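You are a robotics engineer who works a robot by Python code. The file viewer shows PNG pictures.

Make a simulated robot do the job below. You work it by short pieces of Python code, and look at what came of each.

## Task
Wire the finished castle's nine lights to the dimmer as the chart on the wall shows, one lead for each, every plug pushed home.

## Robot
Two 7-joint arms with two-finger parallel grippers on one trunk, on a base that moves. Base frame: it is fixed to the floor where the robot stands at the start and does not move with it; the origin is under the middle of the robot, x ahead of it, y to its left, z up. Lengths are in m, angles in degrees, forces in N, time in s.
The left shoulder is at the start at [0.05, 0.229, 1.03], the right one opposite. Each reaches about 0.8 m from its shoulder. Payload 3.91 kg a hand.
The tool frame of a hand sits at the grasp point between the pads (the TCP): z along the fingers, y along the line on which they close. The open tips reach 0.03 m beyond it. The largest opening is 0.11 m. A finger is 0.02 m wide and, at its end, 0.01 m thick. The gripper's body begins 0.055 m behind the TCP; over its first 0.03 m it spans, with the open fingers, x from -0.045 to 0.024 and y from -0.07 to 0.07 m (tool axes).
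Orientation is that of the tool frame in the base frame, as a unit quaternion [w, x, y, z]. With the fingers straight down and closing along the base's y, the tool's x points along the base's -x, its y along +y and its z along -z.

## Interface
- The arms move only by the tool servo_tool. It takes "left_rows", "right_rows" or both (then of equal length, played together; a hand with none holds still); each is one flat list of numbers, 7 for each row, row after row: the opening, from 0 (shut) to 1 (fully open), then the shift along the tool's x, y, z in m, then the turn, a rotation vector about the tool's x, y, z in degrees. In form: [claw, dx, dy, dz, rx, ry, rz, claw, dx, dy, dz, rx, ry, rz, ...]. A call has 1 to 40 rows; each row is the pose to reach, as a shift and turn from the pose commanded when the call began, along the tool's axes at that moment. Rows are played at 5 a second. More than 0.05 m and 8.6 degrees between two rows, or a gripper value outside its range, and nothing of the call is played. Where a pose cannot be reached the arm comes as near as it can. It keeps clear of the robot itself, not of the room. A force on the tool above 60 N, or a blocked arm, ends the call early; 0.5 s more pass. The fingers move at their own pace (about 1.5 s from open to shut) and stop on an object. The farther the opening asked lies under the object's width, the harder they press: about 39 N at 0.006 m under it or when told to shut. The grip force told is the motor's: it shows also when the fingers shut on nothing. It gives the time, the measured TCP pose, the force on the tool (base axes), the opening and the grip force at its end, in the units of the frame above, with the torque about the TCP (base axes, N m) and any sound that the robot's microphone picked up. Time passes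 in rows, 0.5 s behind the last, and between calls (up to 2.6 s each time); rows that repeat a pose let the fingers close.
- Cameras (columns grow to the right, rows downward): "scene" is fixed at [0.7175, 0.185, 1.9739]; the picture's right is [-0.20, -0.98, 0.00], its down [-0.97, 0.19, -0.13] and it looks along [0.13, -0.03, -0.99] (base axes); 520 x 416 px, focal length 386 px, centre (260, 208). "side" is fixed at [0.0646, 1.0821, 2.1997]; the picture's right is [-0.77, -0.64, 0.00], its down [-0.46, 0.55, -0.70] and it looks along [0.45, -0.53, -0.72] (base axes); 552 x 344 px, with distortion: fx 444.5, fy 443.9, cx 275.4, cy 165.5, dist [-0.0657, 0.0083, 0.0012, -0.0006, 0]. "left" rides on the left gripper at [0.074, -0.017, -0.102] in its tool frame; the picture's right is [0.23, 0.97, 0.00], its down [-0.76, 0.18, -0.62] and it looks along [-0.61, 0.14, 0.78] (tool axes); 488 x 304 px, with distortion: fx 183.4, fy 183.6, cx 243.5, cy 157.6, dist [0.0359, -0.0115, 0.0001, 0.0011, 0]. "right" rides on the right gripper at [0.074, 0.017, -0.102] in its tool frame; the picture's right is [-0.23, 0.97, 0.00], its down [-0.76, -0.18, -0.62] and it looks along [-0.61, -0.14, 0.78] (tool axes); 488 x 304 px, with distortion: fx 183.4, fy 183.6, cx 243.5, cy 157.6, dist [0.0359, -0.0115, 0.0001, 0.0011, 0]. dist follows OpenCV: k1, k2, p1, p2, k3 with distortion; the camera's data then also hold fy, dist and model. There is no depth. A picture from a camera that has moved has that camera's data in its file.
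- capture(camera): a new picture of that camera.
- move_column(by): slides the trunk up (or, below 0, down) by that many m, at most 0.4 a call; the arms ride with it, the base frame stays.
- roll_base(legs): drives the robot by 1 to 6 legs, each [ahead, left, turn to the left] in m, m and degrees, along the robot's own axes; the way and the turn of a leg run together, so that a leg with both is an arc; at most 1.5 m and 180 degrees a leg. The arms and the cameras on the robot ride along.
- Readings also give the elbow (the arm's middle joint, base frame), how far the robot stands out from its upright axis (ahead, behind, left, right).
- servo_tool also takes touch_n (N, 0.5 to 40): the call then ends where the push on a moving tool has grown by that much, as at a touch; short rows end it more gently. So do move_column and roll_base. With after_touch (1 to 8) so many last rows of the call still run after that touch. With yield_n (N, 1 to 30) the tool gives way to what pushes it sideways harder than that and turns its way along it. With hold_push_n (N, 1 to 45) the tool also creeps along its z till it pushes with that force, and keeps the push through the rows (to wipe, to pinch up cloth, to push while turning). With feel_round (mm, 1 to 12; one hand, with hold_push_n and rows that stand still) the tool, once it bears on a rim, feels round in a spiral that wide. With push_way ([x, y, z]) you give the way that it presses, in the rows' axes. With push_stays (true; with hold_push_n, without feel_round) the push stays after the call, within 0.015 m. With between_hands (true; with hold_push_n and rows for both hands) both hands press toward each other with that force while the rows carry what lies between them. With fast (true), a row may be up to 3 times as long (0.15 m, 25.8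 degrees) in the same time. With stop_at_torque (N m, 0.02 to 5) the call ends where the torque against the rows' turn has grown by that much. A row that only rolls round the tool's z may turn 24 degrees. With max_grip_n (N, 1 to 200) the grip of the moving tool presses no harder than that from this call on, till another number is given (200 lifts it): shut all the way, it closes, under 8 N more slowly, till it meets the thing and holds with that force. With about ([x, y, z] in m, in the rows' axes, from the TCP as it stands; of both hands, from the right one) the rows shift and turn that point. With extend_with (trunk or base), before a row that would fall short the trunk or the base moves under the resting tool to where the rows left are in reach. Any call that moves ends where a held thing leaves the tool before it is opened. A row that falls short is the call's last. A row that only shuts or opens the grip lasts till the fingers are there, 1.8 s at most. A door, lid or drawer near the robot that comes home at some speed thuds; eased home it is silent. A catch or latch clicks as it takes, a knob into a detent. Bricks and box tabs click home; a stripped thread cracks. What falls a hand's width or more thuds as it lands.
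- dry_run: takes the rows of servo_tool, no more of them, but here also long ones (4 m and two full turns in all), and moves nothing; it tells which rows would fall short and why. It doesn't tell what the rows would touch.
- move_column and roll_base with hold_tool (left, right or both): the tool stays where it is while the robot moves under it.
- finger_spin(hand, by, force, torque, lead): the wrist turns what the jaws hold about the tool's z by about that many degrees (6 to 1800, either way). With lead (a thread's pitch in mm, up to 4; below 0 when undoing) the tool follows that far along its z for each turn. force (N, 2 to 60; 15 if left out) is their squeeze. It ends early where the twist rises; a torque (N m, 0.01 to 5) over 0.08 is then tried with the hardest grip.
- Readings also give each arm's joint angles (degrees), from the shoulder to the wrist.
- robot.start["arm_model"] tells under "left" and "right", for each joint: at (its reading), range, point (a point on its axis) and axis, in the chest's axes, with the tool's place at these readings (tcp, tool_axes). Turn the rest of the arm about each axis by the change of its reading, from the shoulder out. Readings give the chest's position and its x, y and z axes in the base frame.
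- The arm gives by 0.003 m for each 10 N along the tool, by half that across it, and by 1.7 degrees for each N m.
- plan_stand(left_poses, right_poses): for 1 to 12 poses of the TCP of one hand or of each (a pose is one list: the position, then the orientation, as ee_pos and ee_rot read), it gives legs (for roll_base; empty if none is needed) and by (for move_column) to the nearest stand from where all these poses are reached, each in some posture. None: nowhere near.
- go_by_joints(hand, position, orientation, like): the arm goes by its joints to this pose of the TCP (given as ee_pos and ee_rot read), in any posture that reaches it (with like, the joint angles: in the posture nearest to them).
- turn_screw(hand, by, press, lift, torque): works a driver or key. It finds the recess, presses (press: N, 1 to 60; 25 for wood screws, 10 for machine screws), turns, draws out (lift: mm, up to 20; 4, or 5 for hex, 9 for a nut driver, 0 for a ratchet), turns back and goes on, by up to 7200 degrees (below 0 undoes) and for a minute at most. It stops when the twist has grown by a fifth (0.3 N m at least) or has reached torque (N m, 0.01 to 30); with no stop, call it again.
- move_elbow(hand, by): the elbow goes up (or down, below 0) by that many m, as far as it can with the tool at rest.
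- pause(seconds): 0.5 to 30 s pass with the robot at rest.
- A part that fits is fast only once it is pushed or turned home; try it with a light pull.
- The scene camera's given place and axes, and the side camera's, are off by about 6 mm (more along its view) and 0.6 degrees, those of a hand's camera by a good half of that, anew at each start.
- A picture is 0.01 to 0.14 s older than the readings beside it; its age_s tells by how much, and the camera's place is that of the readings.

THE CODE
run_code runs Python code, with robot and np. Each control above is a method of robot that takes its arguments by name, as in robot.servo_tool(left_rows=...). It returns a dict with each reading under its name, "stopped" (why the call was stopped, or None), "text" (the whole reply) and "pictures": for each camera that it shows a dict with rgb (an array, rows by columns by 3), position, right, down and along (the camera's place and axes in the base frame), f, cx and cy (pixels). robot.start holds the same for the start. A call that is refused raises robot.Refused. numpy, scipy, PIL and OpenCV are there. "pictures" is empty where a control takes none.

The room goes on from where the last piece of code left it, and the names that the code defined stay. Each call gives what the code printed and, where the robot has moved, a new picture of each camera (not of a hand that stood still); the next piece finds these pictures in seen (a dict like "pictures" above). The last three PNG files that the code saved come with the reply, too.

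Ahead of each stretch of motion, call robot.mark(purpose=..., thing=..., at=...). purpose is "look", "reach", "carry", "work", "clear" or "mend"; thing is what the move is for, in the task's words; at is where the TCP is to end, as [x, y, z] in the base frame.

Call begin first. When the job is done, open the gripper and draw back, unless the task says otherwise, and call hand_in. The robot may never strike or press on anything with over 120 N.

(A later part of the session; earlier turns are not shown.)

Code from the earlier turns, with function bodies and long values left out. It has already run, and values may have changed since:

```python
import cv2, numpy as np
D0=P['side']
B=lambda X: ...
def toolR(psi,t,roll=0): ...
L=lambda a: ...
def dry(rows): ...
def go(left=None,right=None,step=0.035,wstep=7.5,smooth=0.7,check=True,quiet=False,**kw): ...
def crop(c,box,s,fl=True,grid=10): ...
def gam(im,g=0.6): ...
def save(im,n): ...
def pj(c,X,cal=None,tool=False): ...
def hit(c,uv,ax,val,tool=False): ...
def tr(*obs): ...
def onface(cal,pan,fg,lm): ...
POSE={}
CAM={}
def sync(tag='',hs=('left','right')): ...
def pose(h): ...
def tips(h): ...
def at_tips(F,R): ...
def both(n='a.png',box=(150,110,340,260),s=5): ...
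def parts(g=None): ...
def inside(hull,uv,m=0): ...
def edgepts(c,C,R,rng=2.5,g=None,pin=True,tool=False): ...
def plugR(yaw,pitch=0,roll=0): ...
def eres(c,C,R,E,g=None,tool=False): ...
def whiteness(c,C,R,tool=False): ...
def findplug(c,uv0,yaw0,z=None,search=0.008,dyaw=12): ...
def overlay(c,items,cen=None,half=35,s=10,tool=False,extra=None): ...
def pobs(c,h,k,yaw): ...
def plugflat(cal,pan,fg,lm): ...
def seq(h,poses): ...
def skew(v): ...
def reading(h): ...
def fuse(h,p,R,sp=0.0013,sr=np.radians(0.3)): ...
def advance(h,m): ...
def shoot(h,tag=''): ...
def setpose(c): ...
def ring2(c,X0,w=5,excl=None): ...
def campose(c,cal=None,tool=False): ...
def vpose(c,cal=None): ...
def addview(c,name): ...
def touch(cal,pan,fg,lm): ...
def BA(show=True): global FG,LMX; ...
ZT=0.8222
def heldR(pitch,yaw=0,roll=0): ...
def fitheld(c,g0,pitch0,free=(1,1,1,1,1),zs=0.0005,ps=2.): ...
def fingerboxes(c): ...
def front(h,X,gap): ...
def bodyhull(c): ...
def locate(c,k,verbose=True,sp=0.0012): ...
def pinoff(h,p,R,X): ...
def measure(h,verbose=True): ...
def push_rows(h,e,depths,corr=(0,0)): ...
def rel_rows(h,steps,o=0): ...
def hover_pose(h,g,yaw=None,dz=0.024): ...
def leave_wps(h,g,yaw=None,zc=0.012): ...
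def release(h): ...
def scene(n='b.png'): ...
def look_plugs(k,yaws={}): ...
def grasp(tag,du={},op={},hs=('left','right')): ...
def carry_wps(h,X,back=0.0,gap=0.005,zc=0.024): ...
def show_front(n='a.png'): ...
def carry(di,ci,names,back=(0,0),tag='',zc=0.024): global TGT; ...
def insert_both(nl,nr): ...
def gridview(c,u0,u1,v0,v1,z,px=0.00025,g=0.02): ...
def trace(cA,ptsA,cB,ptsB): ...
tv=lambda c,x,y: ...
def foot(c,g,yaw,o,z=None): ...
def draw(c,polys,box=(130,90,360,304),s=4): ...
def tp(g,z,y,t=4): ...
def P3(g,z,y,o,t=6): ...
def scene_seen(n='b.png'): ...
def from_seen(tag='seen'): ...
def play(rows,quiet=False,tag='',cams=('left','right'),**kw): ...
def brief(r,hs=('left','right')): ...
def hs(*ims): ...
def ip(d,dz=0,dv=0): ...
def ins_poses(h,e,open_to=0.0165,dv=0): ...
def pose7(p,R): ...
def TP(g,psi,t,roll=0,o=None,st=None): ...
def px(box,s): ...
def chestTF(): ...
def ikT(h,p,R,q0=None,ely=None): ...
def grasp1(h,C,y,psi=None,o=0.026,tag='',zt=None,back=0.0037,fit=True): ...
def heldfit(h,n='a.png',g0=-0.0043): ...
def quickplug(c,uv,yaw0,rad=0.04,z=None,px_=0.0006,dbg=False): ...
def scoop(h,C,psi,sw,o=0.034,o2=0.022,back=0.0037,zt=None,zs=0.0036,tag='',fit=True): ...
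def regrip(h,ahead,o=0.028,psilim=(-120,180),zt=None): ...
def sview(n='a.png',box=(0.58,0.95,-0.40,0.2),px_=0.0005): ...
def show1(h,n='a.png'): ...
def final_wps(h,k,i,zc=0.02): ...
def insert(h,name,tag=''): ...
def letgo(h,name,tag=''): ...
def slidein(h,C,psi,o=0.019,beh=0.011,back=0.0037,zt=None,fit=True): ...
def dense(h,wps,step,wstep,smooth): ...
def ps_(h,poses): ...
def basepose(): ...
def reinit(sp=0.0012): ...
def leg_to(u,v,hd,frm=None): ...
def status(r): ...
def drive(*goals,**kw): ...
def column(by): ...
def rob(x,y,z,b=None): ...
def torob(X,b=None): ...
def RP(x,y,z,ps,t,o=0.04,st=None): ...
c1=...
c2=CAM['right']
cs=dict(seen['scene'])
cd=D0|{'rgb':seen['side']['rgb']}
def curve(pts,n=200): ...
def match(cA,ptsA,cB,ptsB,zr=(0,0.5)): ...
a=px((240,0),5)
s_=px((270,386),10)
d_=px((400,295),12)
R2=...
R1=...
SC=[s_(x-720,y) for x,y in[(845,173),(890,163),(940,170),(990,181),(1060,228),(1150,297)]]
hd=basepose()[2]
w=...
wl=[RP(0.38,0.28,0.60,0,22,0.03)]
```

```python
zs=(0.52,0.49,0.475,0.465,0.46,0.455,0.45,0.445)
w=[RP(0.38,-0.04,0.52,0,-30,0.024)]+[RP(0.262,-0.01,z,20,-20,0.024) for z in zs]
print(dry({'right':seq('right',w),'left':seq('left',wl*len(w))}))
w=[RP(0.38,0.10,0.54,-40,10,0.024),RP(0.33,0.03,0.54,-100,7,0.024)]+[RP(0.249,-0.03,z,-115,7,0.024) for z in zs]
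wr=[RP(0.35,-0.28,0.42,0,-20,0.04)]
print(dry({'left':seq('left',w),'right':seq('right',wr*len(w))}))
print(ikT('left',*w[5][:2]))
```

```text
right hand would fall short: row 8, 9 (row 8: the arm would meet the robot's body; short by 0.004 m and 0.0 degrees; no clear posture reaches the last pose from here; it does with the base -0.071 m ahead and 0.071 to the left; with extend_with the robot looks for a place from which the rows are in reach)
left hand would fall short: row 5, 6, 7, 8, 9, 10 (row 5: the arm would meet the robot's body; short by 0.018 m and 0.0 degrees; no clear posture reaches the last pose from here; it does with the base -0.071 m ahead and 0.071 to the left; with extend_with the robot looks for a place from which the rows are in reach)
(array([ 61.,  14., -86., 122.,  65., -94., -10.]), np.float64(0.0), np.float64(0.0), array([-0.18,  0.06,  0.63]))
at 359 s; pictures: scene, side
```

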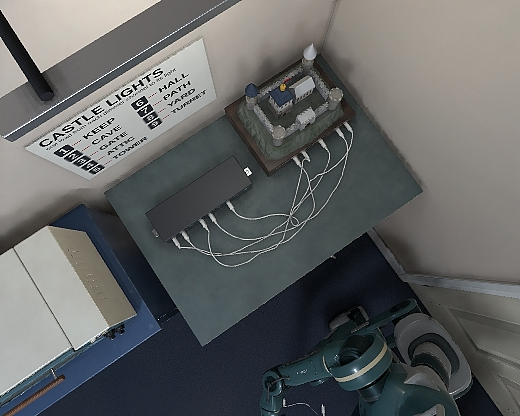

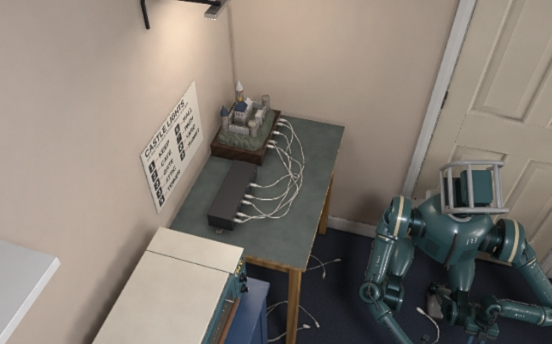

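```python
zs=(0.52,0.49,0.475,0.465,0.458,0.454,0.452,0.45)
def probe(h,x,y,ps,t,roll=0,o=0.024):
    cur=0 if h=='right' else 0
    w=[TP(rob(0.40,-0.04 if h=='right' else 0.1,0.54),hd+ps*0.4,-5,0,o),TP(rob(0.36,-0.04 if h=='right' else 0.05,0.54),hd+ps*0.8,5,0,o)]+[TP(rob(x,y,z),hd+ps,t,roll,o) for z in zs]
    M=seq(h,w)
    for i in range(1,len(M)):
        a=np.linalg.norm(M[i,4:])
        if np.linalg.norm(M[i,4:]-M[i-1,4:])>170:M[i,4:]*=(a-360)/a
    oth={'right':{'left':seq('left',wl*len(w))},'left':{'right':seq('right',wr*len(w))}}[h]
    t_=dry({h:M}|oth);print(h,x,y,ps,t,roll,':',t_[:150])
probe('right',0.248,-0.035,200,7)
probe('right',0.248,-0.035,180,12)
probe('left',0.248,-0.035,-160,7)
probe('left',0.248,-0.035,-135,12)
probe('right',0.248,-0.035,40,-15)
```

```text
right 0.248 -0.035 200 7 0 : right hand would fall short: row 5, 6, 7, 8, 9, 10 (row 5: the arm would meet the robot's body; short by 0.013 m and 0.0 degrees; no clear posture rea
right 0.248 -0.035 180 12 0 : every row is in reach
left 0.248 -0.035 -160 7 0 : left hand would fall short: row 5, 6, 7, 8, 9, 10 (row 5: the arm would meet the robot's body; short by 0.011 m and 0.0 degrees; no clear posture reac
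left 0.248 -0.035 -135 12 0 : left hand would fall short: row 5, 6, 7, 8, 9, 10 (row 5: the arm would meet the robot's body; short by 0.014 m and 0.0 degrees; no clear posture reac
right 0.248 -0.035 40 -15 0 : right hand would fall short: row 4, 5, 6, 7, 8, 9, 10 (row 4: the arm would meet the robot's body; short by 0.028 m and 0.0 degrees; no clear posture
at 365 s; pictures: scene, side
```

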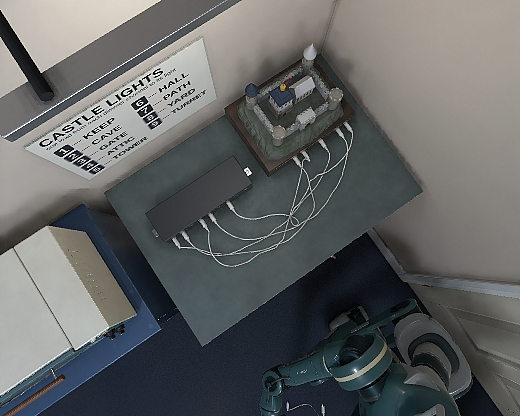

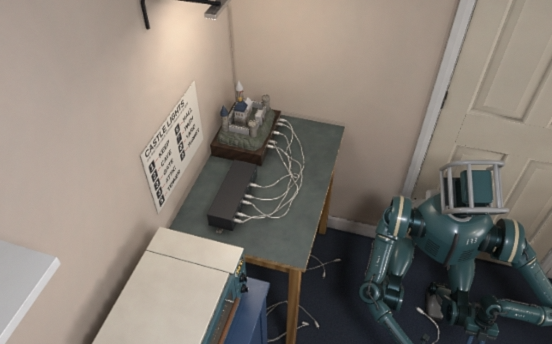

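```python
zs=(0.52,0.49,0.47,0.46,0.455,0.452,0.45,0.447,0.444)
probe('right',0.250,-0.033,200,17)
probe('right',0.250,-0.033,210,22)
probe('right',0.250,-0.033,220,26)
probe('right',0.250,-0.033,215,18,-10)
print(toolR(215,18,-10)[:,2],toolR(215,18,0)[:,2])
```

```text
right 0.25 -0.033 200 17 0 : right hand would fall short: row 9, 10, 11 (row 9: the arm would meet the robot's body; short by 0.004 m and 0.0 degrees; no clear posture reaches the
right 0.25 -0.033 210 22 0 : right hand would fall short: row 9, 10, 11 (row 9: the arm would meet the robot's body; short by 0.004 m and 0.0 degrees; no clear posture reaches the
right 0.25 -0.033 220 26 0 : right hand would fall short: row 9, 10, 11 (row 9: the arm would meet the robot's body; short by 0.005 m and 0.0 degrees; no clear posture reaches the
right 0.25 -0.033 215 18 -10 : right hand would fall short: row 7, 8, 9, 10, 11 (row 7: the arm would meet the robot's body; short by 0.005 m and 0.0 degrees; no clear posture reach
[-0.3479 -0.042  -0.9366] [-0.2531 -0.1772 -0.9511]
at 371 s; pictures: scene, side
```

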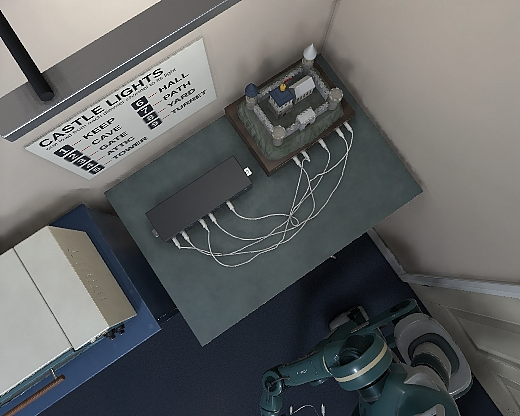

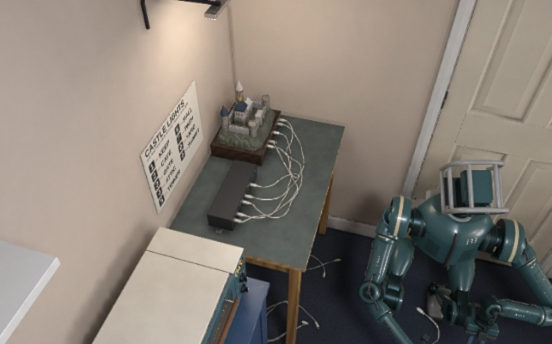

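```python
wl=[RP(0.36,0.27,0.60,0,22,0.03)]
wr=[RP(0.41,-0.06,0.47,35,-15,0.035),RP(0.39,-0.06,0.53,110,0,0.03),RP(0.32,-0.045,0.53,180,14,0.03),RP(0.258,-0.030,0.50,210,22,0.03),RP(0.252,-0.033,0.478,212,22,0.03,0.02)]
robot.mark(purpose="mend",thing="plug resting on the base",at=L(B(RP(0.25,-0.033,0.454,212,22)[0])))
r=go(left=wl,right=wr,wstep=8,cams=('right',));status(r)
c=CAM['right'];save(gam(crop(c,(190,40,310,180),7,False),0.8),'a.png')
```

```text
t=378.5 stopped=None
 left tips=[-0.1607  0.0989  0.5999] rd-est=[ 0.1  0.1 -0.3] F=[0.4 0.6 0.7] open=0.0295 grip=0.0 elbow=[-0.42 -0.13  0.74] q=[ 56  75 -48 143  73 -92  62]
 right tips=[ 0.1437 -0.0093  0.477 ] rd-est=[ 0.9 -0.3 -0.5] F=[ 0.4 -0.4  0.1] open=0.0305 grip=0.1 elbow=[0.4  0.08 0.68] q=[  72   15  -92  112   92 -100 -113]
 {'stops so far': '1, the hardest at 88 N'}
t 378.5 stopped None base [ 0.11  -0.26  90.104  0.779] out [0.4, 0.295, 0.591, 0.341] heard None [0.0, 0.503]
   left [-0.161  0.099  0.6  ] elbow [-0.42 -0.13  0.74] q [ 56  75 -48 143  73 -92  62] F [0.4 0.6 0.7] 0.0295
   right [ 0.144 -0.009  0.477] elbow [0.4  0.08 0.68] q [  72   15  -92  112   92 -100 -113] F [ 0.4 -0.4  0.1] 0.0305
at 380 s; pictures: scene, right, left, side, a.png
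```

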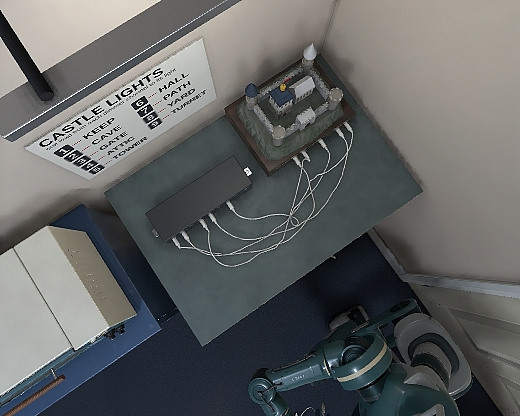

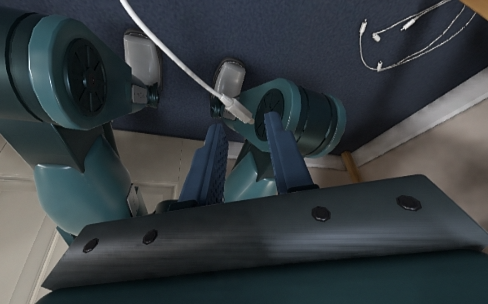

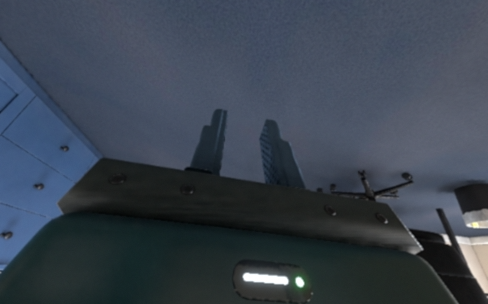

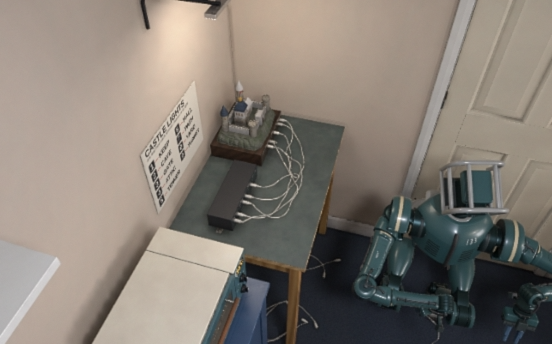

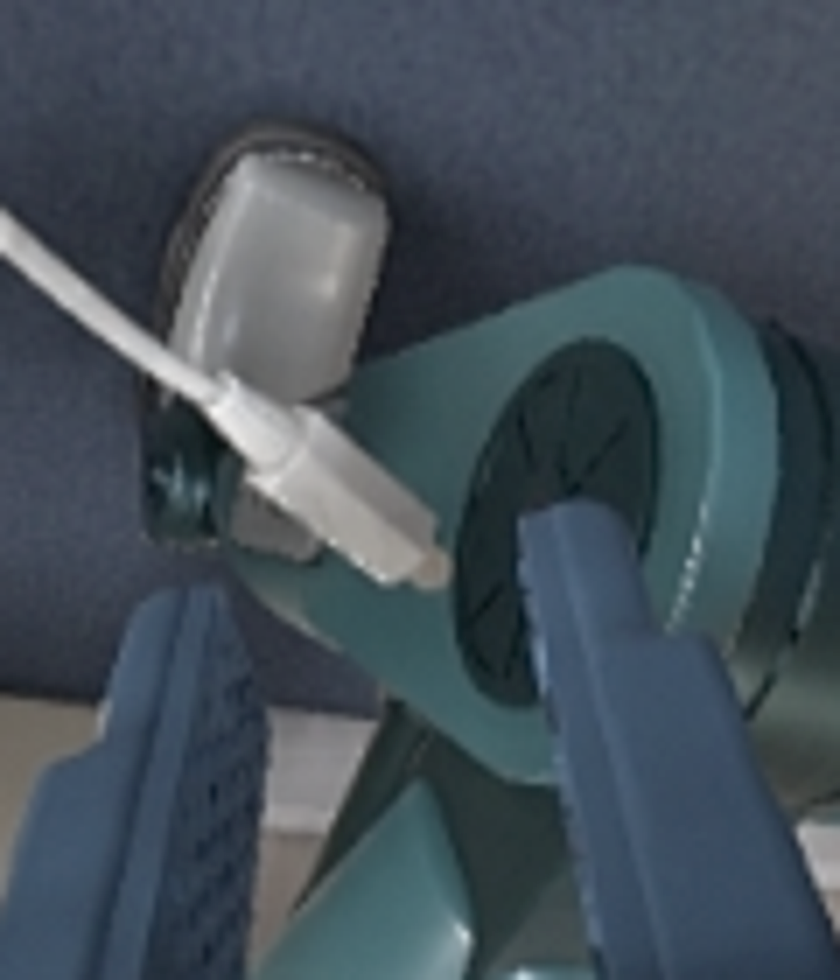

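```python
X,e=tr((cd,d_(235,182)),(cs,s_(530,235)),(c,px((190,40),7)(338,492)));print(torob(X),e)
X,e=tr((cs,s_(530,235)),(c,px((190,40),7)(338,492)));print(torob(X),e)
for z in(0.448,0.452,0.456):
    X=hit(c,px((190,40),7)(338,492),2,z)
    C,y,q=findplug(c,X[:2],np.radians(hd+238),z=z,search=0);print(z,torob(C),np.degrees(y)-hd,q)
X=hit(c,px((190,40),7)(338,492),2,0.452);C,y,q=findplug(c,X[:2],np.radians(hd+238),z=0.452,search=0)
save(gam(overlay(c,[(C,plugR(y))],half=35,s=10)),'a.png')
```

```text
[ 0.2427 -0.036   0.4488] [0.001, 0.0021, 0.0021]
[ 0.2432 -0.0356  0.4486] [0.002, 0.002]
0.448 [ 0.2402 -0.0356  0.448 ] 238.04248138276006 (75, 0.43, np.float64(0.39))
0.452 [ 0.2442 -0.0336  0.452 ] 237.63860243996754 (73, 0.36, np.float64(0.21))
0.456 [ 0.2483 -0.0317  0.456 ] 237.43083986056627 (71, 0.31, np.float64(-0.0))
at 380 s; pictures: a.png
```

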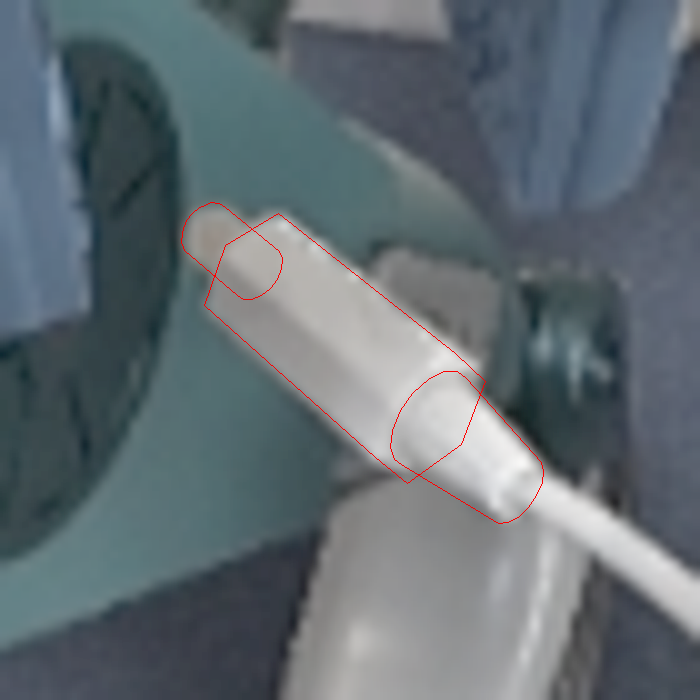

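```python
for ps,t_ in((221,26),(216,26),(212,26)):
    zt=0.4508+0.01*np.sin(np.radians(t_))
    w=[RP(0.250,-0.0335,0.470,(212+ps)/2,(22+t_)/2,0.03),RP(0.2465,-0.033,0.462,ps,t_,0.03),RP(0.2465,-0.033,zt+0.001,ps,t_,0.03),RP(0.2465,-0.033,zt,ps,t_,0.03),RP(0.2465,-0.033,zt,ps,t_,0.03),RP(0.2465,-0.033,zt,ps,t_,0)]
    t=dry({'right':seq('right',w)});print(ps,t[:160])
    if 'every row' in t:break
if 'every row' in t:
    robot.mark(purpose="mend",thing="plug resting on the base",at=L(B(w[-1][0])))
    r=play({'right':seq('right',w)},cams=('right',),max_grip_n=25)
    save(gam(crop(CAM['right'],(205,85,285,175),10,False),0.8),'a.png')
```

```text
221 every row is in reach
t=386.2 stopped=None
 right tips=[ 0.1423 -0.0135  0.4552] rd-est=[-0.6  0.5  3.2] F=[-2.4  2.2  9. ] open=0.0 grip=31.1 elbow=[0.38 0.09 0.69] q=[  74   11  -98  107   93  -99 -122]
 {'left_mean force': [0.09, -0.16, -0.19], 'right_mean force': [-1.11, 0.55, 3.44], 'stops so far': '1, the hardest at 88 N'}
at 387 s; pictures: scene, right, side, a.png
```

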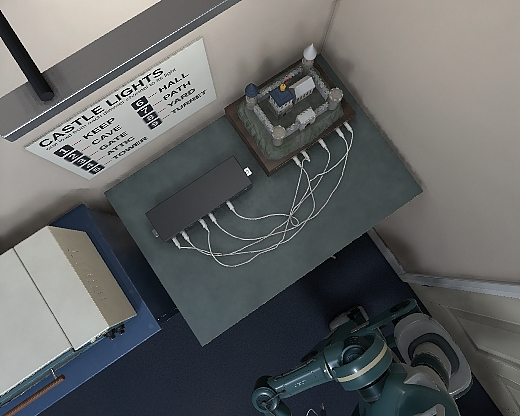

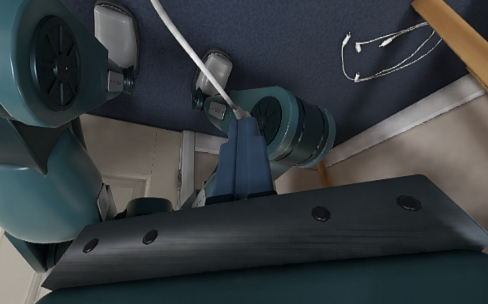

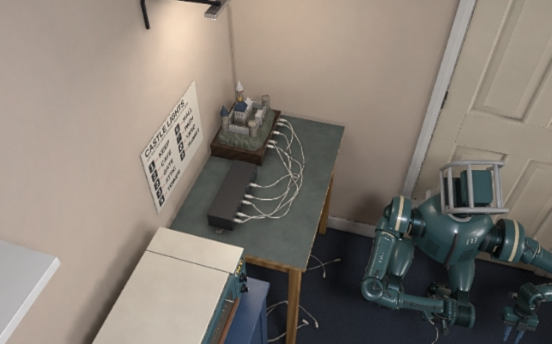

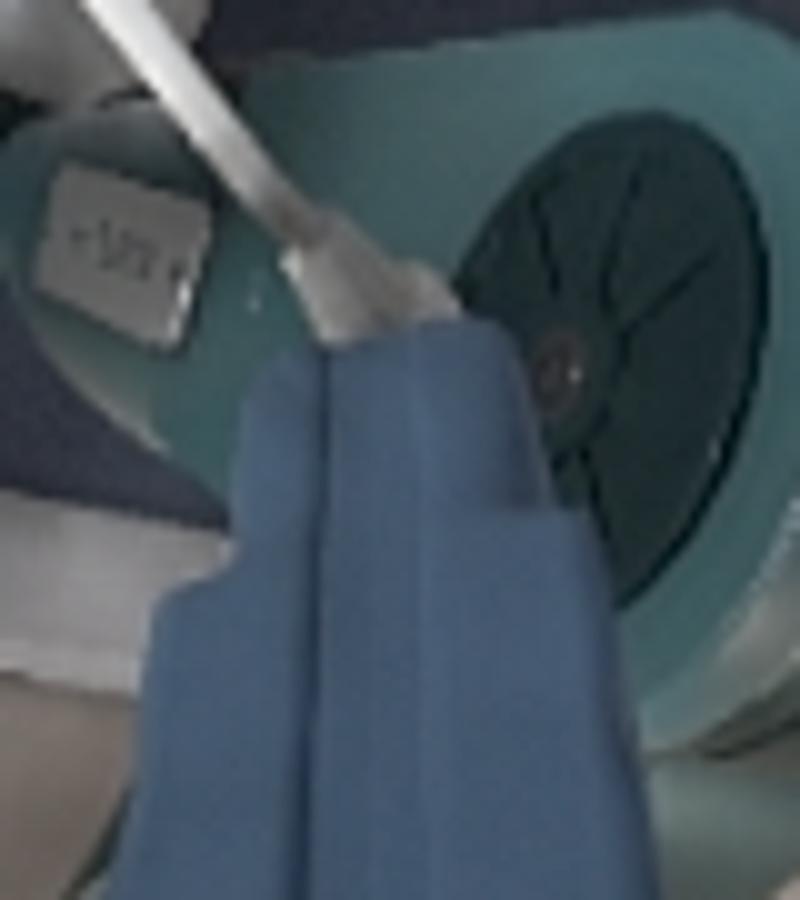

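```python
cH=c;cN=CAM['right']
save(gam(hs(crop(cH,(100,0,260,130),5,False),crop(cN,(100,0,260,130),5,False)),0.8),'a.png')
SD=[d_(x,y) for x,y in[(290,222),(350,265),(405,315),(440,355),(460,405),(462,460),(452,520),(430,565),(408,586)]]
for X,e in match(c1,R1[:5],cd,SD,zr=(0.2,0.47)):
    r_=torob(X);print('c1/side',np.round(r_,3),round(np.hypot(*r_[:2]),3),round(e,1))
HH=[(222,99),(200,80),(180,63),(160,44),(145,29),(133,15),(124,1)]
for X,e in match(cH,HH,cd,SD,zr=(0.38,0.48)):
    r_=torob(X);print('hover/side',np.round(r_,3),round(np.hypot(*r_[:2]),3),round(e,1))
for X,e in match(cd,SD,c1,R1,zr=(0.2,0.47)):
    r_=torob(X);print('side/c1',np.round(r_,3),round(np.hypot(*r_[:2]),3),round(e,1))
```

```text
c1/side [0.306 0.055 0.41 ] 0.311 0.1
c1/side [0.311 0.057 0.396] 0.316 0.0
c1/side [0.316 0.06  0.374] 0.321 0.1
c1/side [0.321 0.058 0.352] 0.326 0.0
c1/side [0.331 0.044 0.348] 0.334 2.4
hover/side [ 0.267 -0.013  0.468] 0.267 0.0
hover/side [ 0.243 -0.001  0.422] 0.243 0.1
hover/side [0.225 0.018 0.38 ] 0.226 0.1
hover/side [0.297 0.024 0.474] 0.298 0.1
hover/side [0.291 0.033 0.456] 0.293 0.0
hover/side [0.257 0.056 0.38 ] 0.263 0.2
hover/side [0.266 0.061 0.382] 0.273 0.5
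side/c1 [0.115 0.036 0.2  ] 0.12 79.6
side/c1 [0.127 0.06  0.2  ] 0.141 64.8
side/c1 [0.143 0.083 0.2  ] 0.165 49.6
side/c1 [0.179 0.086 0.244] 0.199 38.7
side/c1 [0.255 0.068 0.352] 0.263 23.8
side/c1 [0.304 0.056 0.408] 0.309 0.9
side/c1 [0.312 0.061 0.378] 0.318 0.4
side/c1 [0.318 0.06  0.352] 0.323 0.3
side/c1 [0.322 0.056 0.34 ] 0.326 0.4
at 387 s; pictures: a.png
```

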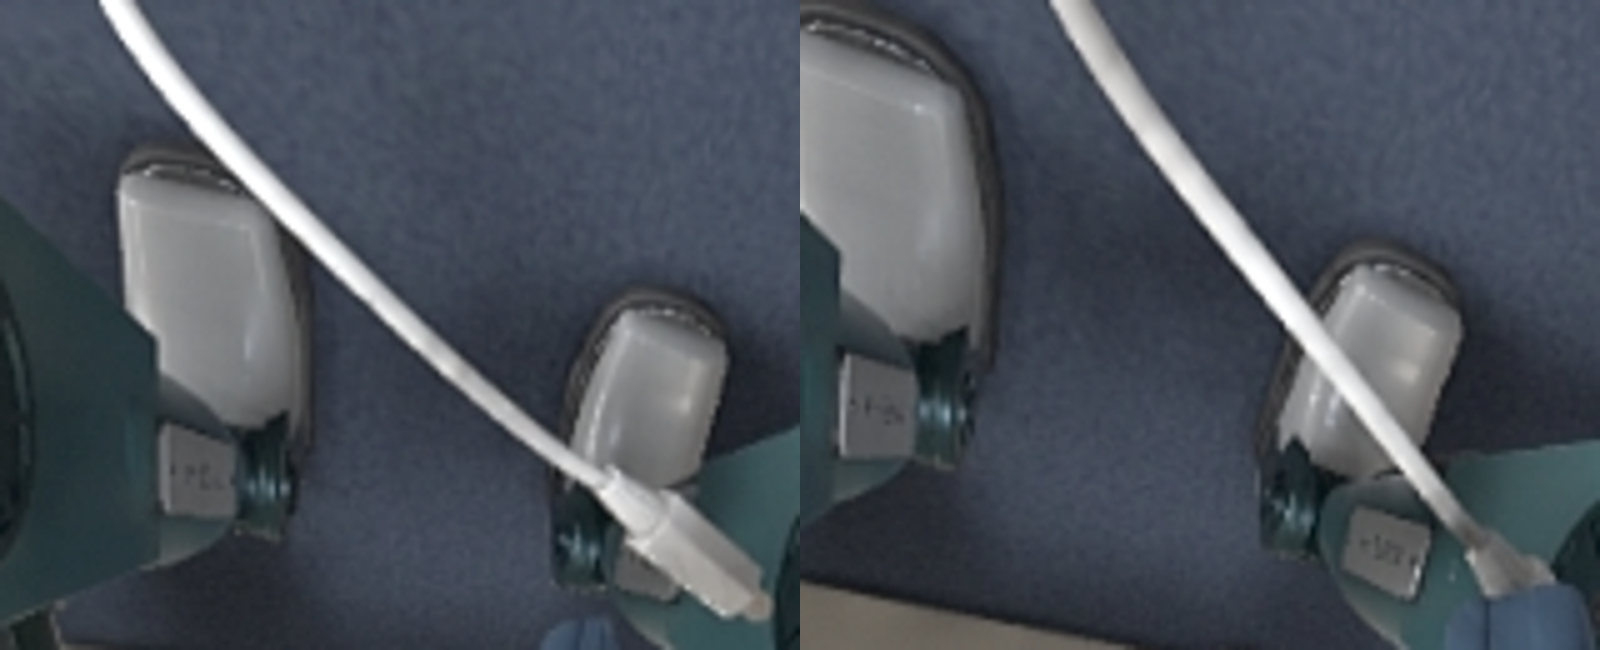

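```python
wr=[RP(0.248,-0.031,0.474,220,25,0.012,0.012),RP(0.305,0.045,0.485,194,8,0.05,0.025),RP(0.313,0.054,0.44,190,5,0.05,0.02),RP(0.312,0.056,0.378,190,5,0.045,0.02)]
robot.mark(purpose="mend",thing="lead hanging from the base: pinch it below the rim",at=L(B(wr[-1][0])))
r=go(right=wr,cams=('right',),max_grip_n=200);status(r)
c=CAM['right'];save(gam(crop(c,(160,20,330,210),5,False),0.8),'a.png')
```

```text
t=392.1 stopped=None
 right tips=[0.0533 0.0509 0.3776] rd-est=[ 0.  -0.5 -0.6] F=[-0.8 -0.5  0.1] open=0.0447 grip=0.1 elbow=[0.34 0.08 0.66] q=[  68    5 -101   95   72  -80  -96]
 {'stops so far': '1, the hardest at 88 N'}
t 392.1 stopped None base [ 0.11  -0.261 90.104  0.78 ] out [0.425, 0.295, 0.591, 0.295] heard None [0.0, 0.503]
   left [-0.161  0.099  0.6  ] elbow [-0.42 -0.13  0.74] q [ 56  75 -48 143  73 -92  62] F [ 0.1 -0.5  0. ] 0.0295
   right [0.053 0.051 0.378] elbow [0.34 0.08 0.66] q [  68    5 -101   95   72  -80  -96] F [-0.8 -0.5  0.1] 0.0447
at 393 s; pictures: scene, right, side, a.png
```

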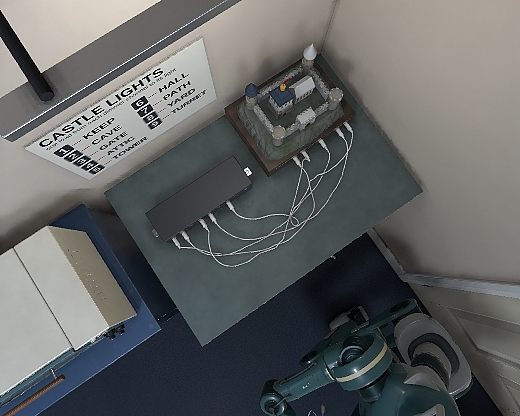

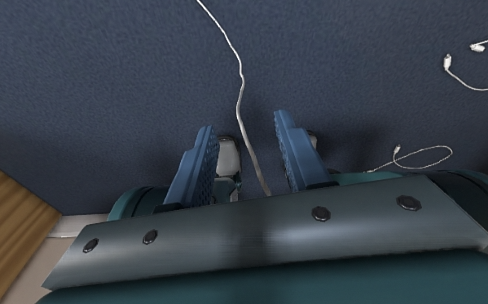

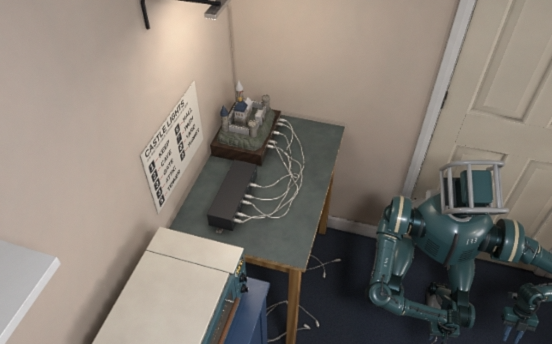

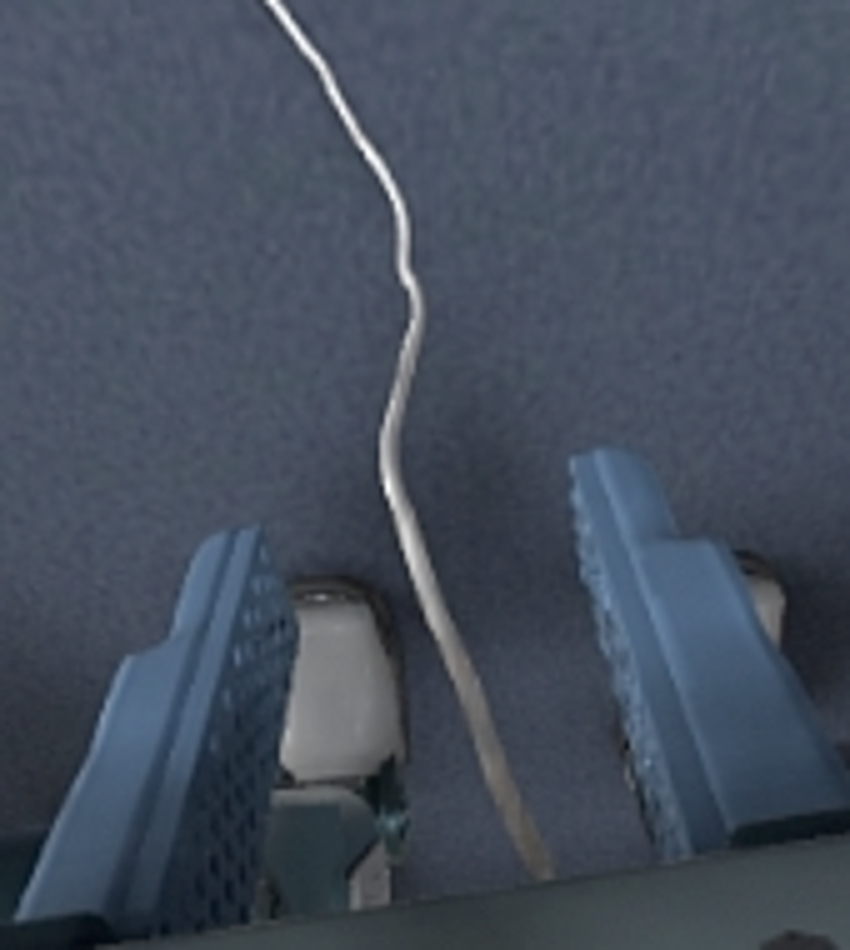

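```python
p,R=POSE['right']
r=play({'right':seq('right',[(p,R,0)])},cams=('right',))
save(gam(crop(CAM['right'],(160,20,330,210),5,False),0.8),'a.png')
if not r['stopped']:
    wr=[RP(0.335,0.05,0.42,190,8,0,0.02),RP(0.39,0.02,0.50,185,15,0)]
    robot.mark(purpose="mend",thing="lead from the base, lifted",at=L(B(wr[-1][0])))
    r=go(right=wr,cams=())
```

```text
t=397.8 stopped=None
 right tips=[0.0533 0.0507 0.3774] rd-est=[ 0.  -0.4 -0.4] F=[-0.4 -0.1  0.1] open=0.0017 grip=38.7 elbow=[0.34 0.08 0.66] q=[  68    5 -101   95   72  -80  -96]
 {'left_mean force': [-0.12, -0.01, -0.13], 'right_mean force': [0.11, 0.11, -0.14], 'stops so far': '1, the hardest at 88 N'}
t=401.3 stopped=None
 right tips=[0.0894 0.1293 0.5   ] rd-est=[ 0.9 -0.3 -0.2] F=[-0.4  1.1 -0.4] open=0.0017 grip=39.1 elbow=[0.37 0.09 0.72] q=[  79   10  -88   86   93  -94 -109]
 {'stops so far': '1, the hardest at 88 N'}
at 402 s; pictures: scene, right, side, a.png
```

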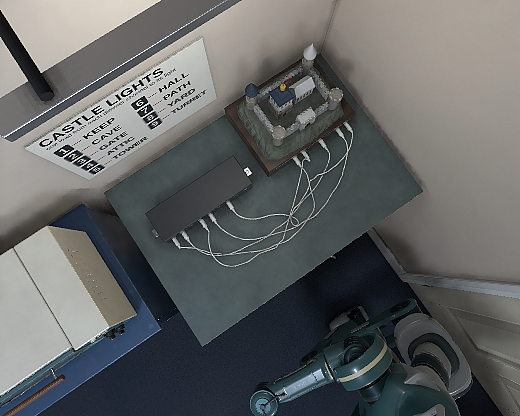

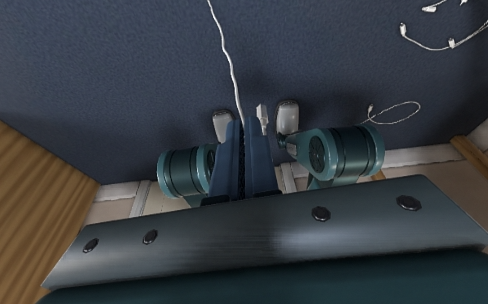

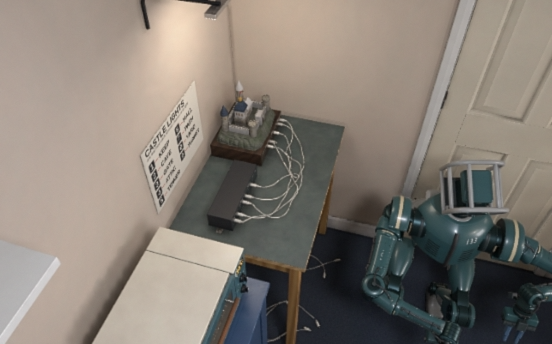

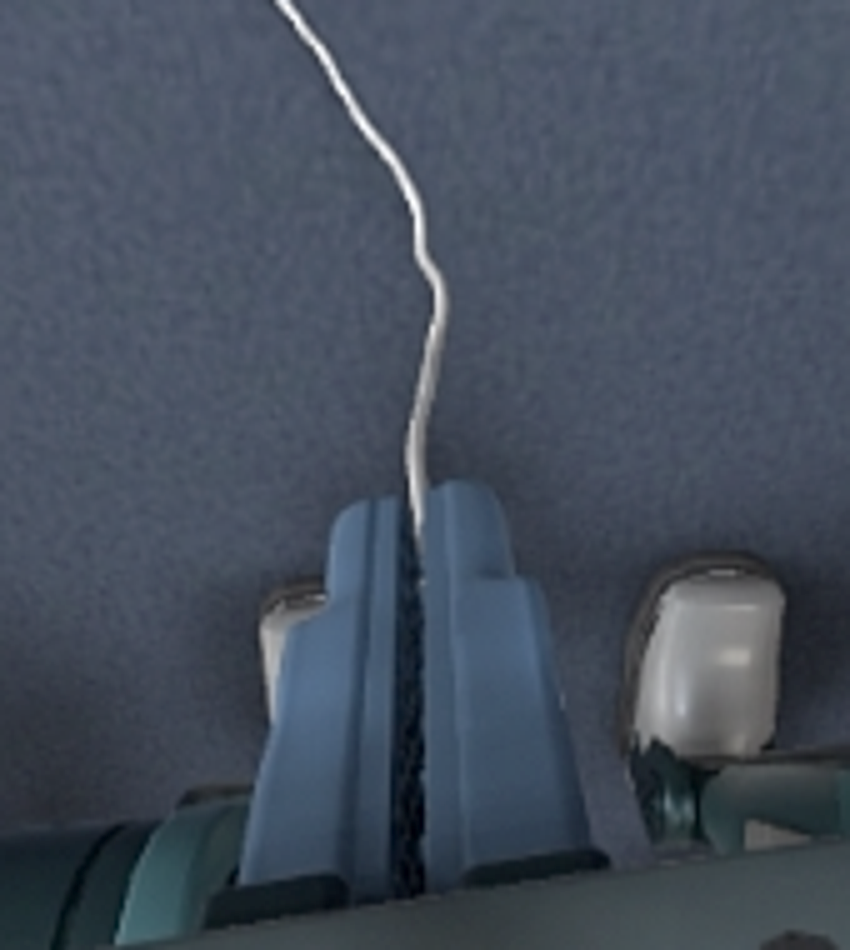

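```python
def unwrap(M):
    M=np.array(M)
    for i in range(1,len(M)):
        a=np.linalg.norm(M[i,4:])
        if a>1 and np.linalg.norm(M[i,4:]-M[i-1,4:])>np.linalg.norm(M[i,4:]*(a-360)/a-M[i-1,4:]):M[i,4:]*=(a-360)/a
    return M
def fprobe(pts,ps):
    w=[RP(0.42,-0.2,0.40,(185+ps)/2,7,0.026),RP(0.2,-0.42,0.2,ps,7,0.026),RP(0.08,-0.42,0.05,ps,7,0.026)]+[RP(x,y,-0.001,ps,7,0.026) for x,y in pts]
    print(ps,dry({'right':unwrap(seq('right',w))})[:200])
fprobe([(0.06,-0.40),(0.06,-0.42),(0.06,-0.44),(0.06,-0.46),(0.06,-0.48)],60)
fprobe([(0.06,-0.40),(0.06,-0.38),(0.06,-0.36),(0.06,-0.34)],60)
fprobe([(0.06,-0.40),(0.12,-0.39),(0.18,-0.37),(0.22,-0.35),(0,-0.40),(-0.05,-0.40),(-0.1,-0.39)],0)
```

```text
60 right hand would fall short: row 7, 8 (row 7: the arm is stretched; short by 0.014 m and 0.0 degrees; no clear posture reaches the last pose from here; with extend_with the robot looks for a place fro
60 every row is in reach
0 every row is in reach
at 407 s; pictures: scene, side
```

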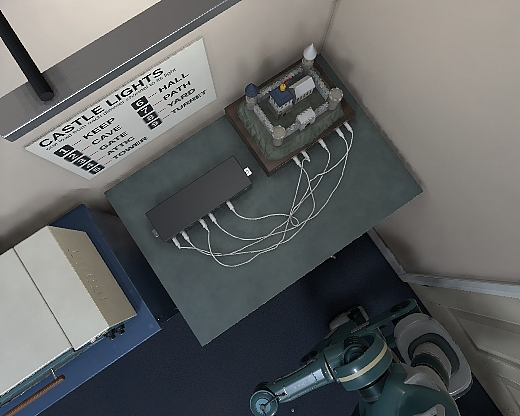

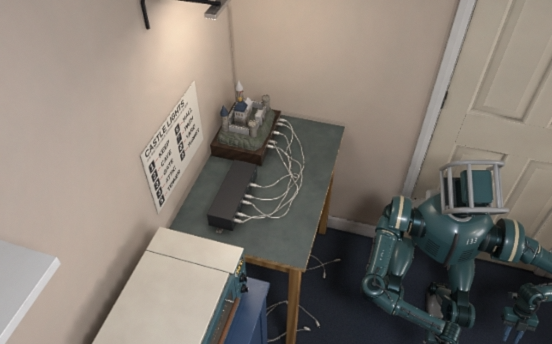

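```python
robot.mark(purpose="carry",thing="lead from the base, up to the table",at=L(B([0.69,0.02,1.37])))
r=column(0.4)
if not r['stopped']: r=column(1.259-basepose()[3])
hd=basepose()[2]
wr=[RP(0.42,0.02,1.08,140,25,0),RP(0.42,0.07,1.24,80,45,0),RP(0.385,0.13,1.37,45,62,0)]
wl=[RP(0.40,0.30,1.02,0,10,0.03)]
q=None
for w in wr:
    o=ikT('right',*w[:2],q0=q);q=o[0];print(o)
print(ikT('left',*wl[0][:2]))
```

```text
t 413.5 stopped None base [ 0.11  -0.26  90.104  1.18 ] out [0.525, 0.295, 0.591, 0.318] heard None [-0.4, 0.103]
   left [-0.16   0.101  1.   ] elbow [-0.42 -0.13  1.14] q [ 57  76 -49 143  73 -92  62] F [ 0.1  0.3 -0.2] 0.0295
   right [0.091 0.129 0.899] elbow [0.37 0.09 1.12] q [  79   10  -89   86   93  -94 -109] F [0.3 0.7 0.1] 0.0017
t 415.5 stopped None base [ 0.11  -0.26  90.104  1.26 ] out [0.525, 0.295, 0.591, 0.318] heard None [-0.479, 0.024]
   left [-0.16   0.1    1.078] elbow [-0.42 -0.13  1.22] q [ 56  76 -48 143  72 -92  62] F [-0.1 -0.7 -0.4] 0.0295
   right [0.09  0.13  0.978] elbow [0.37 0.09 1.2 ] q [  78   10  -88   86   93  -94 -109] F [ 0.2  0.2 -0.6] 0.0017
(array([ 84.,  17., -79.,  84., 108., -92., -72.]), np.float64(0.0), np.float64(0.0), array([0.41, 0.09, 1.23]))
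(array([ 91.,  27., -66., 107.,  97., -69.,   2.]), np.float64(0.0), np.float64(0.0), array([0.46, 0.08, 1.27]))
(array([107.,  11., -61., 114.,  64., -81.,  62.]), np.float64(0.0), np.float64(0.0), array([0.38, 0.08, 1.36]))
(array([ 53.,  70., -53., 124.,  74., -92.,  49.]), np.float64(0.0), np.float64(0.0), array([-0.4 , -0.11,  1.2 ]))
at 416 s; pictures: scene, right, left, side
```

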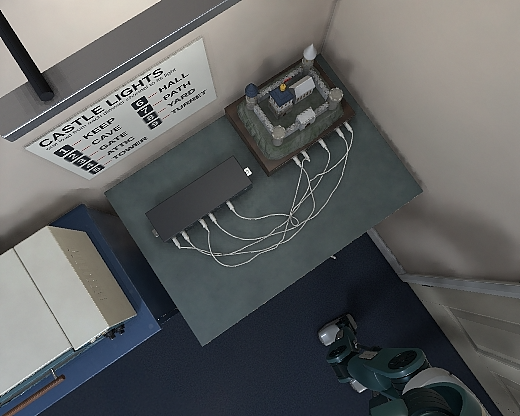

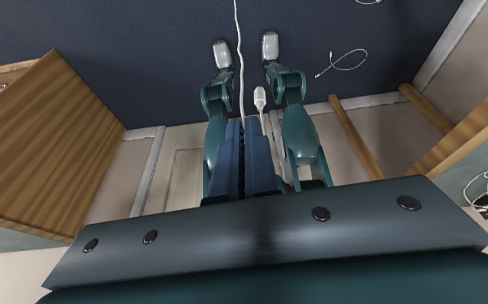

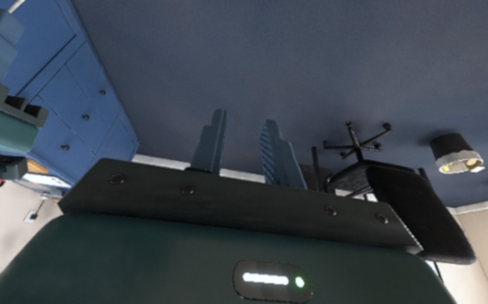

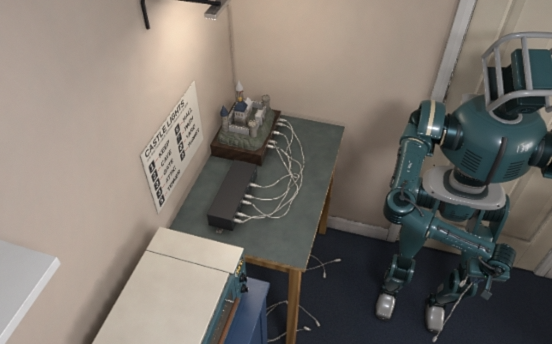

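```python
from_seen();ch=hit(CAM['left'],(360,148),2,0.08);print('chair',ch)
assert np.linalg.norm(ch[:2]-[0.15,-0.15])>1.0
wl=[RP(0.39,0.28,1.02,0,12,0.03)]
robot.mark(purpose="carry",thing="lead from the base, up to the table",at=L(B([0.69,0.02,1.37])))
r=go(left=wl,right=wr,wstep=8,cams=())
if not r['stopped']: r=drive((0.318,-0.114,0))
```

```text
chair [-1.5197  1.2791  0.08  ]
t=422.1 stopped=None
 left tips=[-0.1706  0.1295  1.0197] rd-est=[ 0.1  0.2 -0.2] F=[0.  0.3 0.2] open=0.0295 grip=0.0 elbow=[-0.4 -0.1  1.2] q=[ 55  69 -56 129  72 -91  54]
 right tips=[-0.0211  0.1251  1.3702] rd-est=[-0.1  0.4  0.2] F=[ 0.1 -0.4 -0.2] open=0.0016 grip=38.7 elbow=[0.4  0.06 1.4 ] q=[116  15 -70 114  69 -72  66]
 {'stops so far': '1, the hardest at 88 N'}
t 441.2 stopped None base [ 0.318 -0.114  0.179  1.259] out [0.415, 0.295, 0.582, 0.35] heard None [-0.479, 0.024]
   left [0.708 0.166 1.022] elbow [0.47 0.4  1.2 ] q [ 55  69 -56 129  72 -91  54] F [ 1.  -0.2 -1. ] 0.0295
   right [0.704 0.018 1.37 ] elbow [ 0.64 -0.4   1.4 ] q [116  15 -70 114  70 -72  66] F [ 0.  -0.9  0.3] 0.0016
at 442 s; pictures: scene, right, left, side
```

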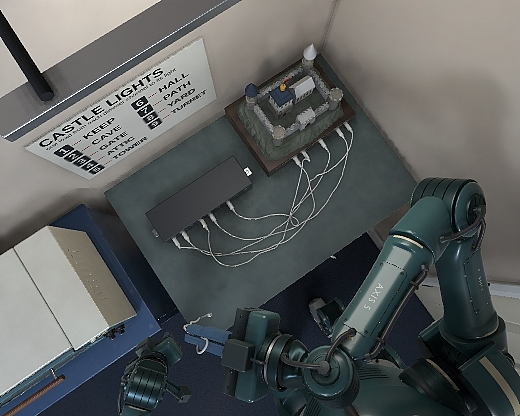

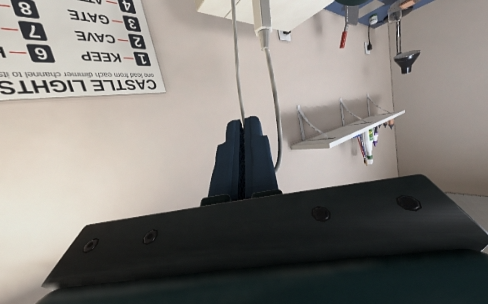

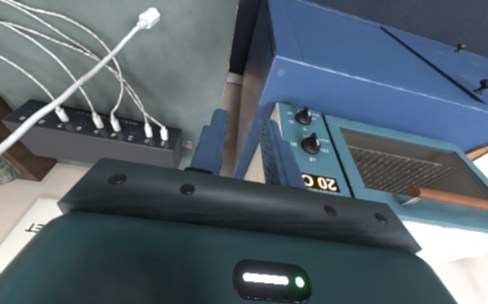

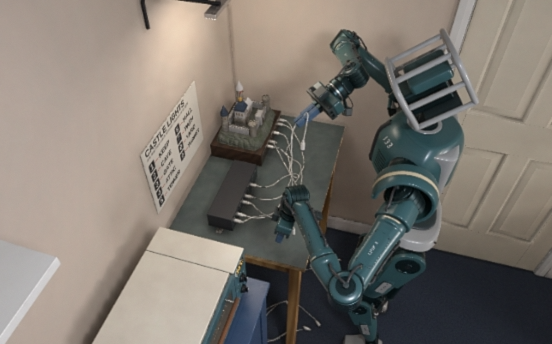

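```python
from_seen();cs=dict(seen['scene']);cs['h']='scene';cd=D0|{'rgb':seen['side']['rgb']}
save(gam(hs(crop(cd,(260,100,330,260),5,False),crop(CAM['left'],(100,0,200,70),7,False)),0.8),'a.png')
save(gridview(cs,0.58,0.95,-0.66,0.2,ZT+0.004,px=0.0006,g=0.05),'b.png')
for z in(0.86,0.88,0.90,0.92,0.94):X=hit(CAM['left'],(149,17),2,z);print(X,pj(cd,X),pj(cs,X))
```

```text
[0.706  0.0355 0.86  ] [[289.7489 233.1451]] [[215.0828 301.6679]]
[0.6992 0.0436 0.88  ] [[291.1366 232.1281]] [[213.2266 306.2639]]
[0.6924 0.0518 0.9   ] [[292.5615 231.0837]] [[211.2943 311.0484]]
[0.6856 0.0599 0.92  ] [[294.025  230.0108]] [[209.2811 316.0333]]
[0.6787 0.068  0.94  ] [[295.5287 228.9083]] [[207.1817 321.2315]]
at 442 s; pictures: a.png, b.png
```

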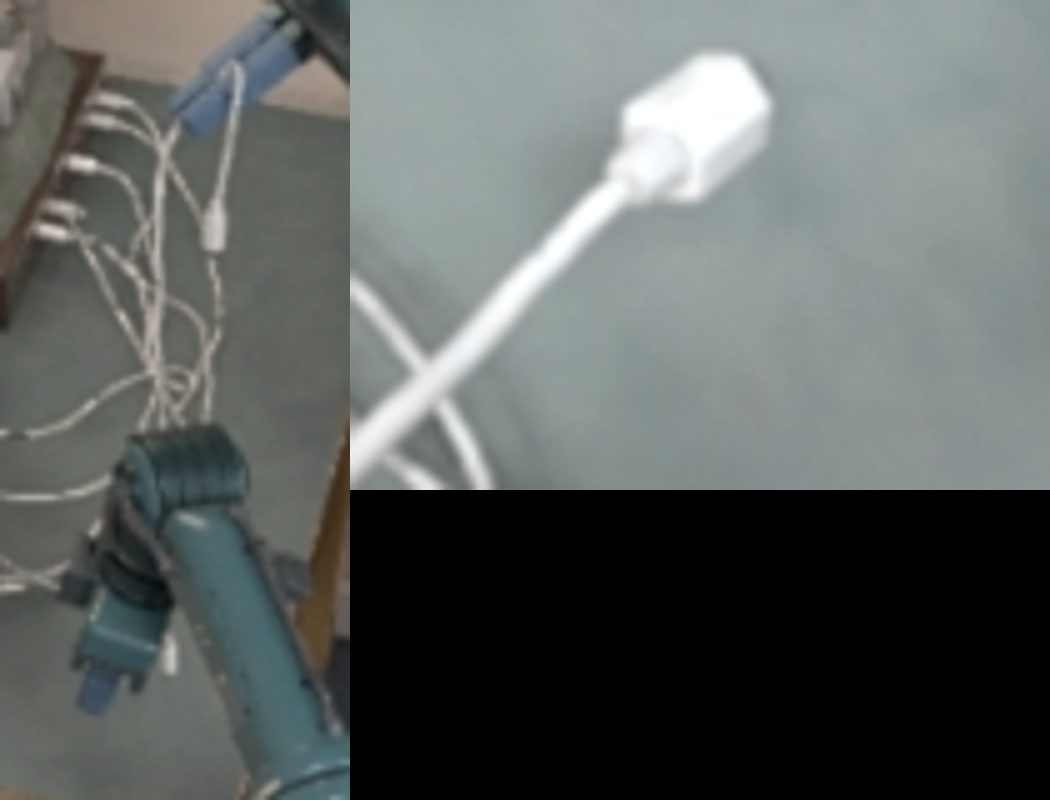

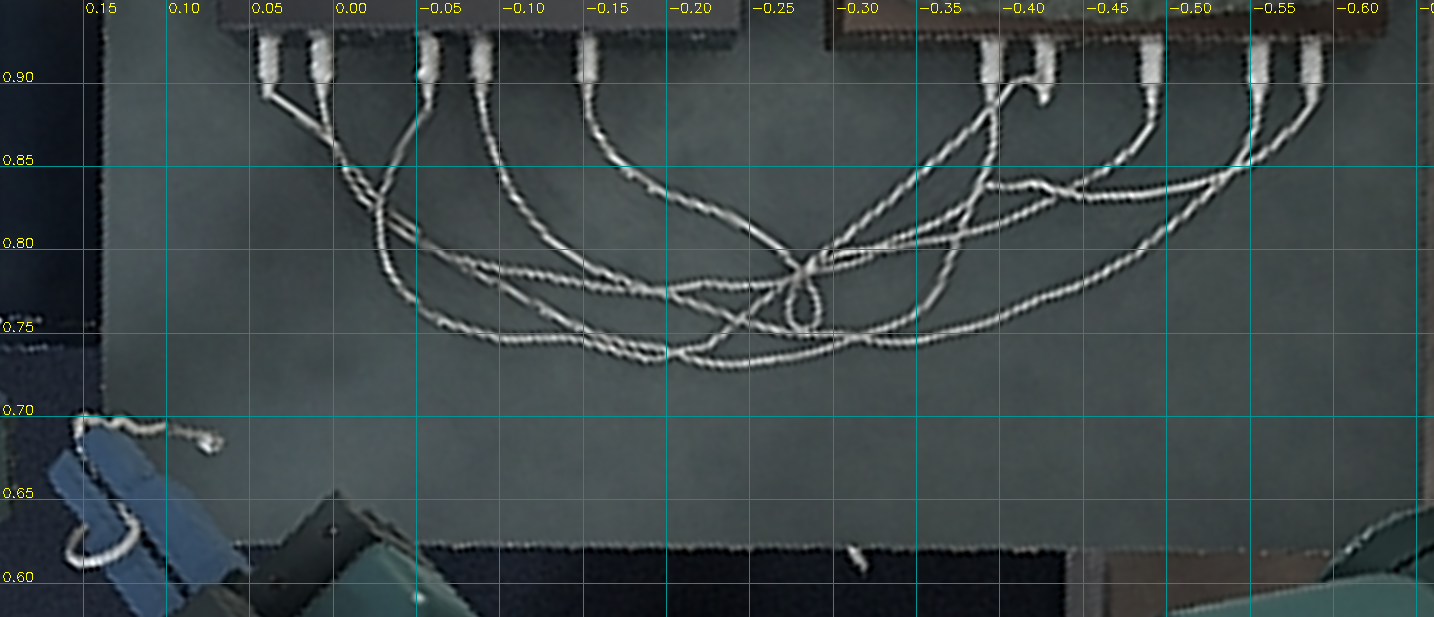

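```python
wr=[TP([0.712,0.0,1.315],42,58,0,0,0.02),TP([0.70,-0.10,1.225],30,48,0,0,0.025),TP([0.685,-0.305,1.03],0,22,0,0,0.025)]
g=np.array([0.705,0.05]);pf,Rf=hover_pose('left',g,90,0.032)
wl=[TP([0.708,0.155,0.99],20,10,0,0.03,0.01),TP([0.706,0.09,0.91],70,7,0,0.03),(pf,Rf,0.03,0.02)]
robot.mark(purpose="carry",thing="lead for channel 6: long end laid on the table",at=L(B(wr[-1][0])))
r=go(left=wl,right=wr,cams=('left',))
save(gam(gridview(CAM['left'],0.62,0.80,-0.06,0.14,ZT+0.005,px=0.00025,g=0.02)),'a.png')
```

```text
t=447.9 stopped=None
 left tips=[0.7035 0.0473 0.8529] rd-est=[-0.9  0.5 -0.8] F=[ 0.1 -0.6  0.1] open=0.0295 grip=0.0 elbow=[0.54 0.27 1.06] q=[  39   34  -63  106   46 -101  150]
 right tips=[ 0.686  -0.3045  1.0293] rd-est=[ 0.6  0.  -0.3] F=[ 0.7 -0.1 -0.3] open=0.0015 grip=38.5 elbow=[ 0.54 -0.6   1.26] q=[ 90  60 -97 141  63 -83  84]
 {'stops so far': '1, the hardest at 88 N'}
at 449 s; pictures: scene, right, left, side, a.png
```

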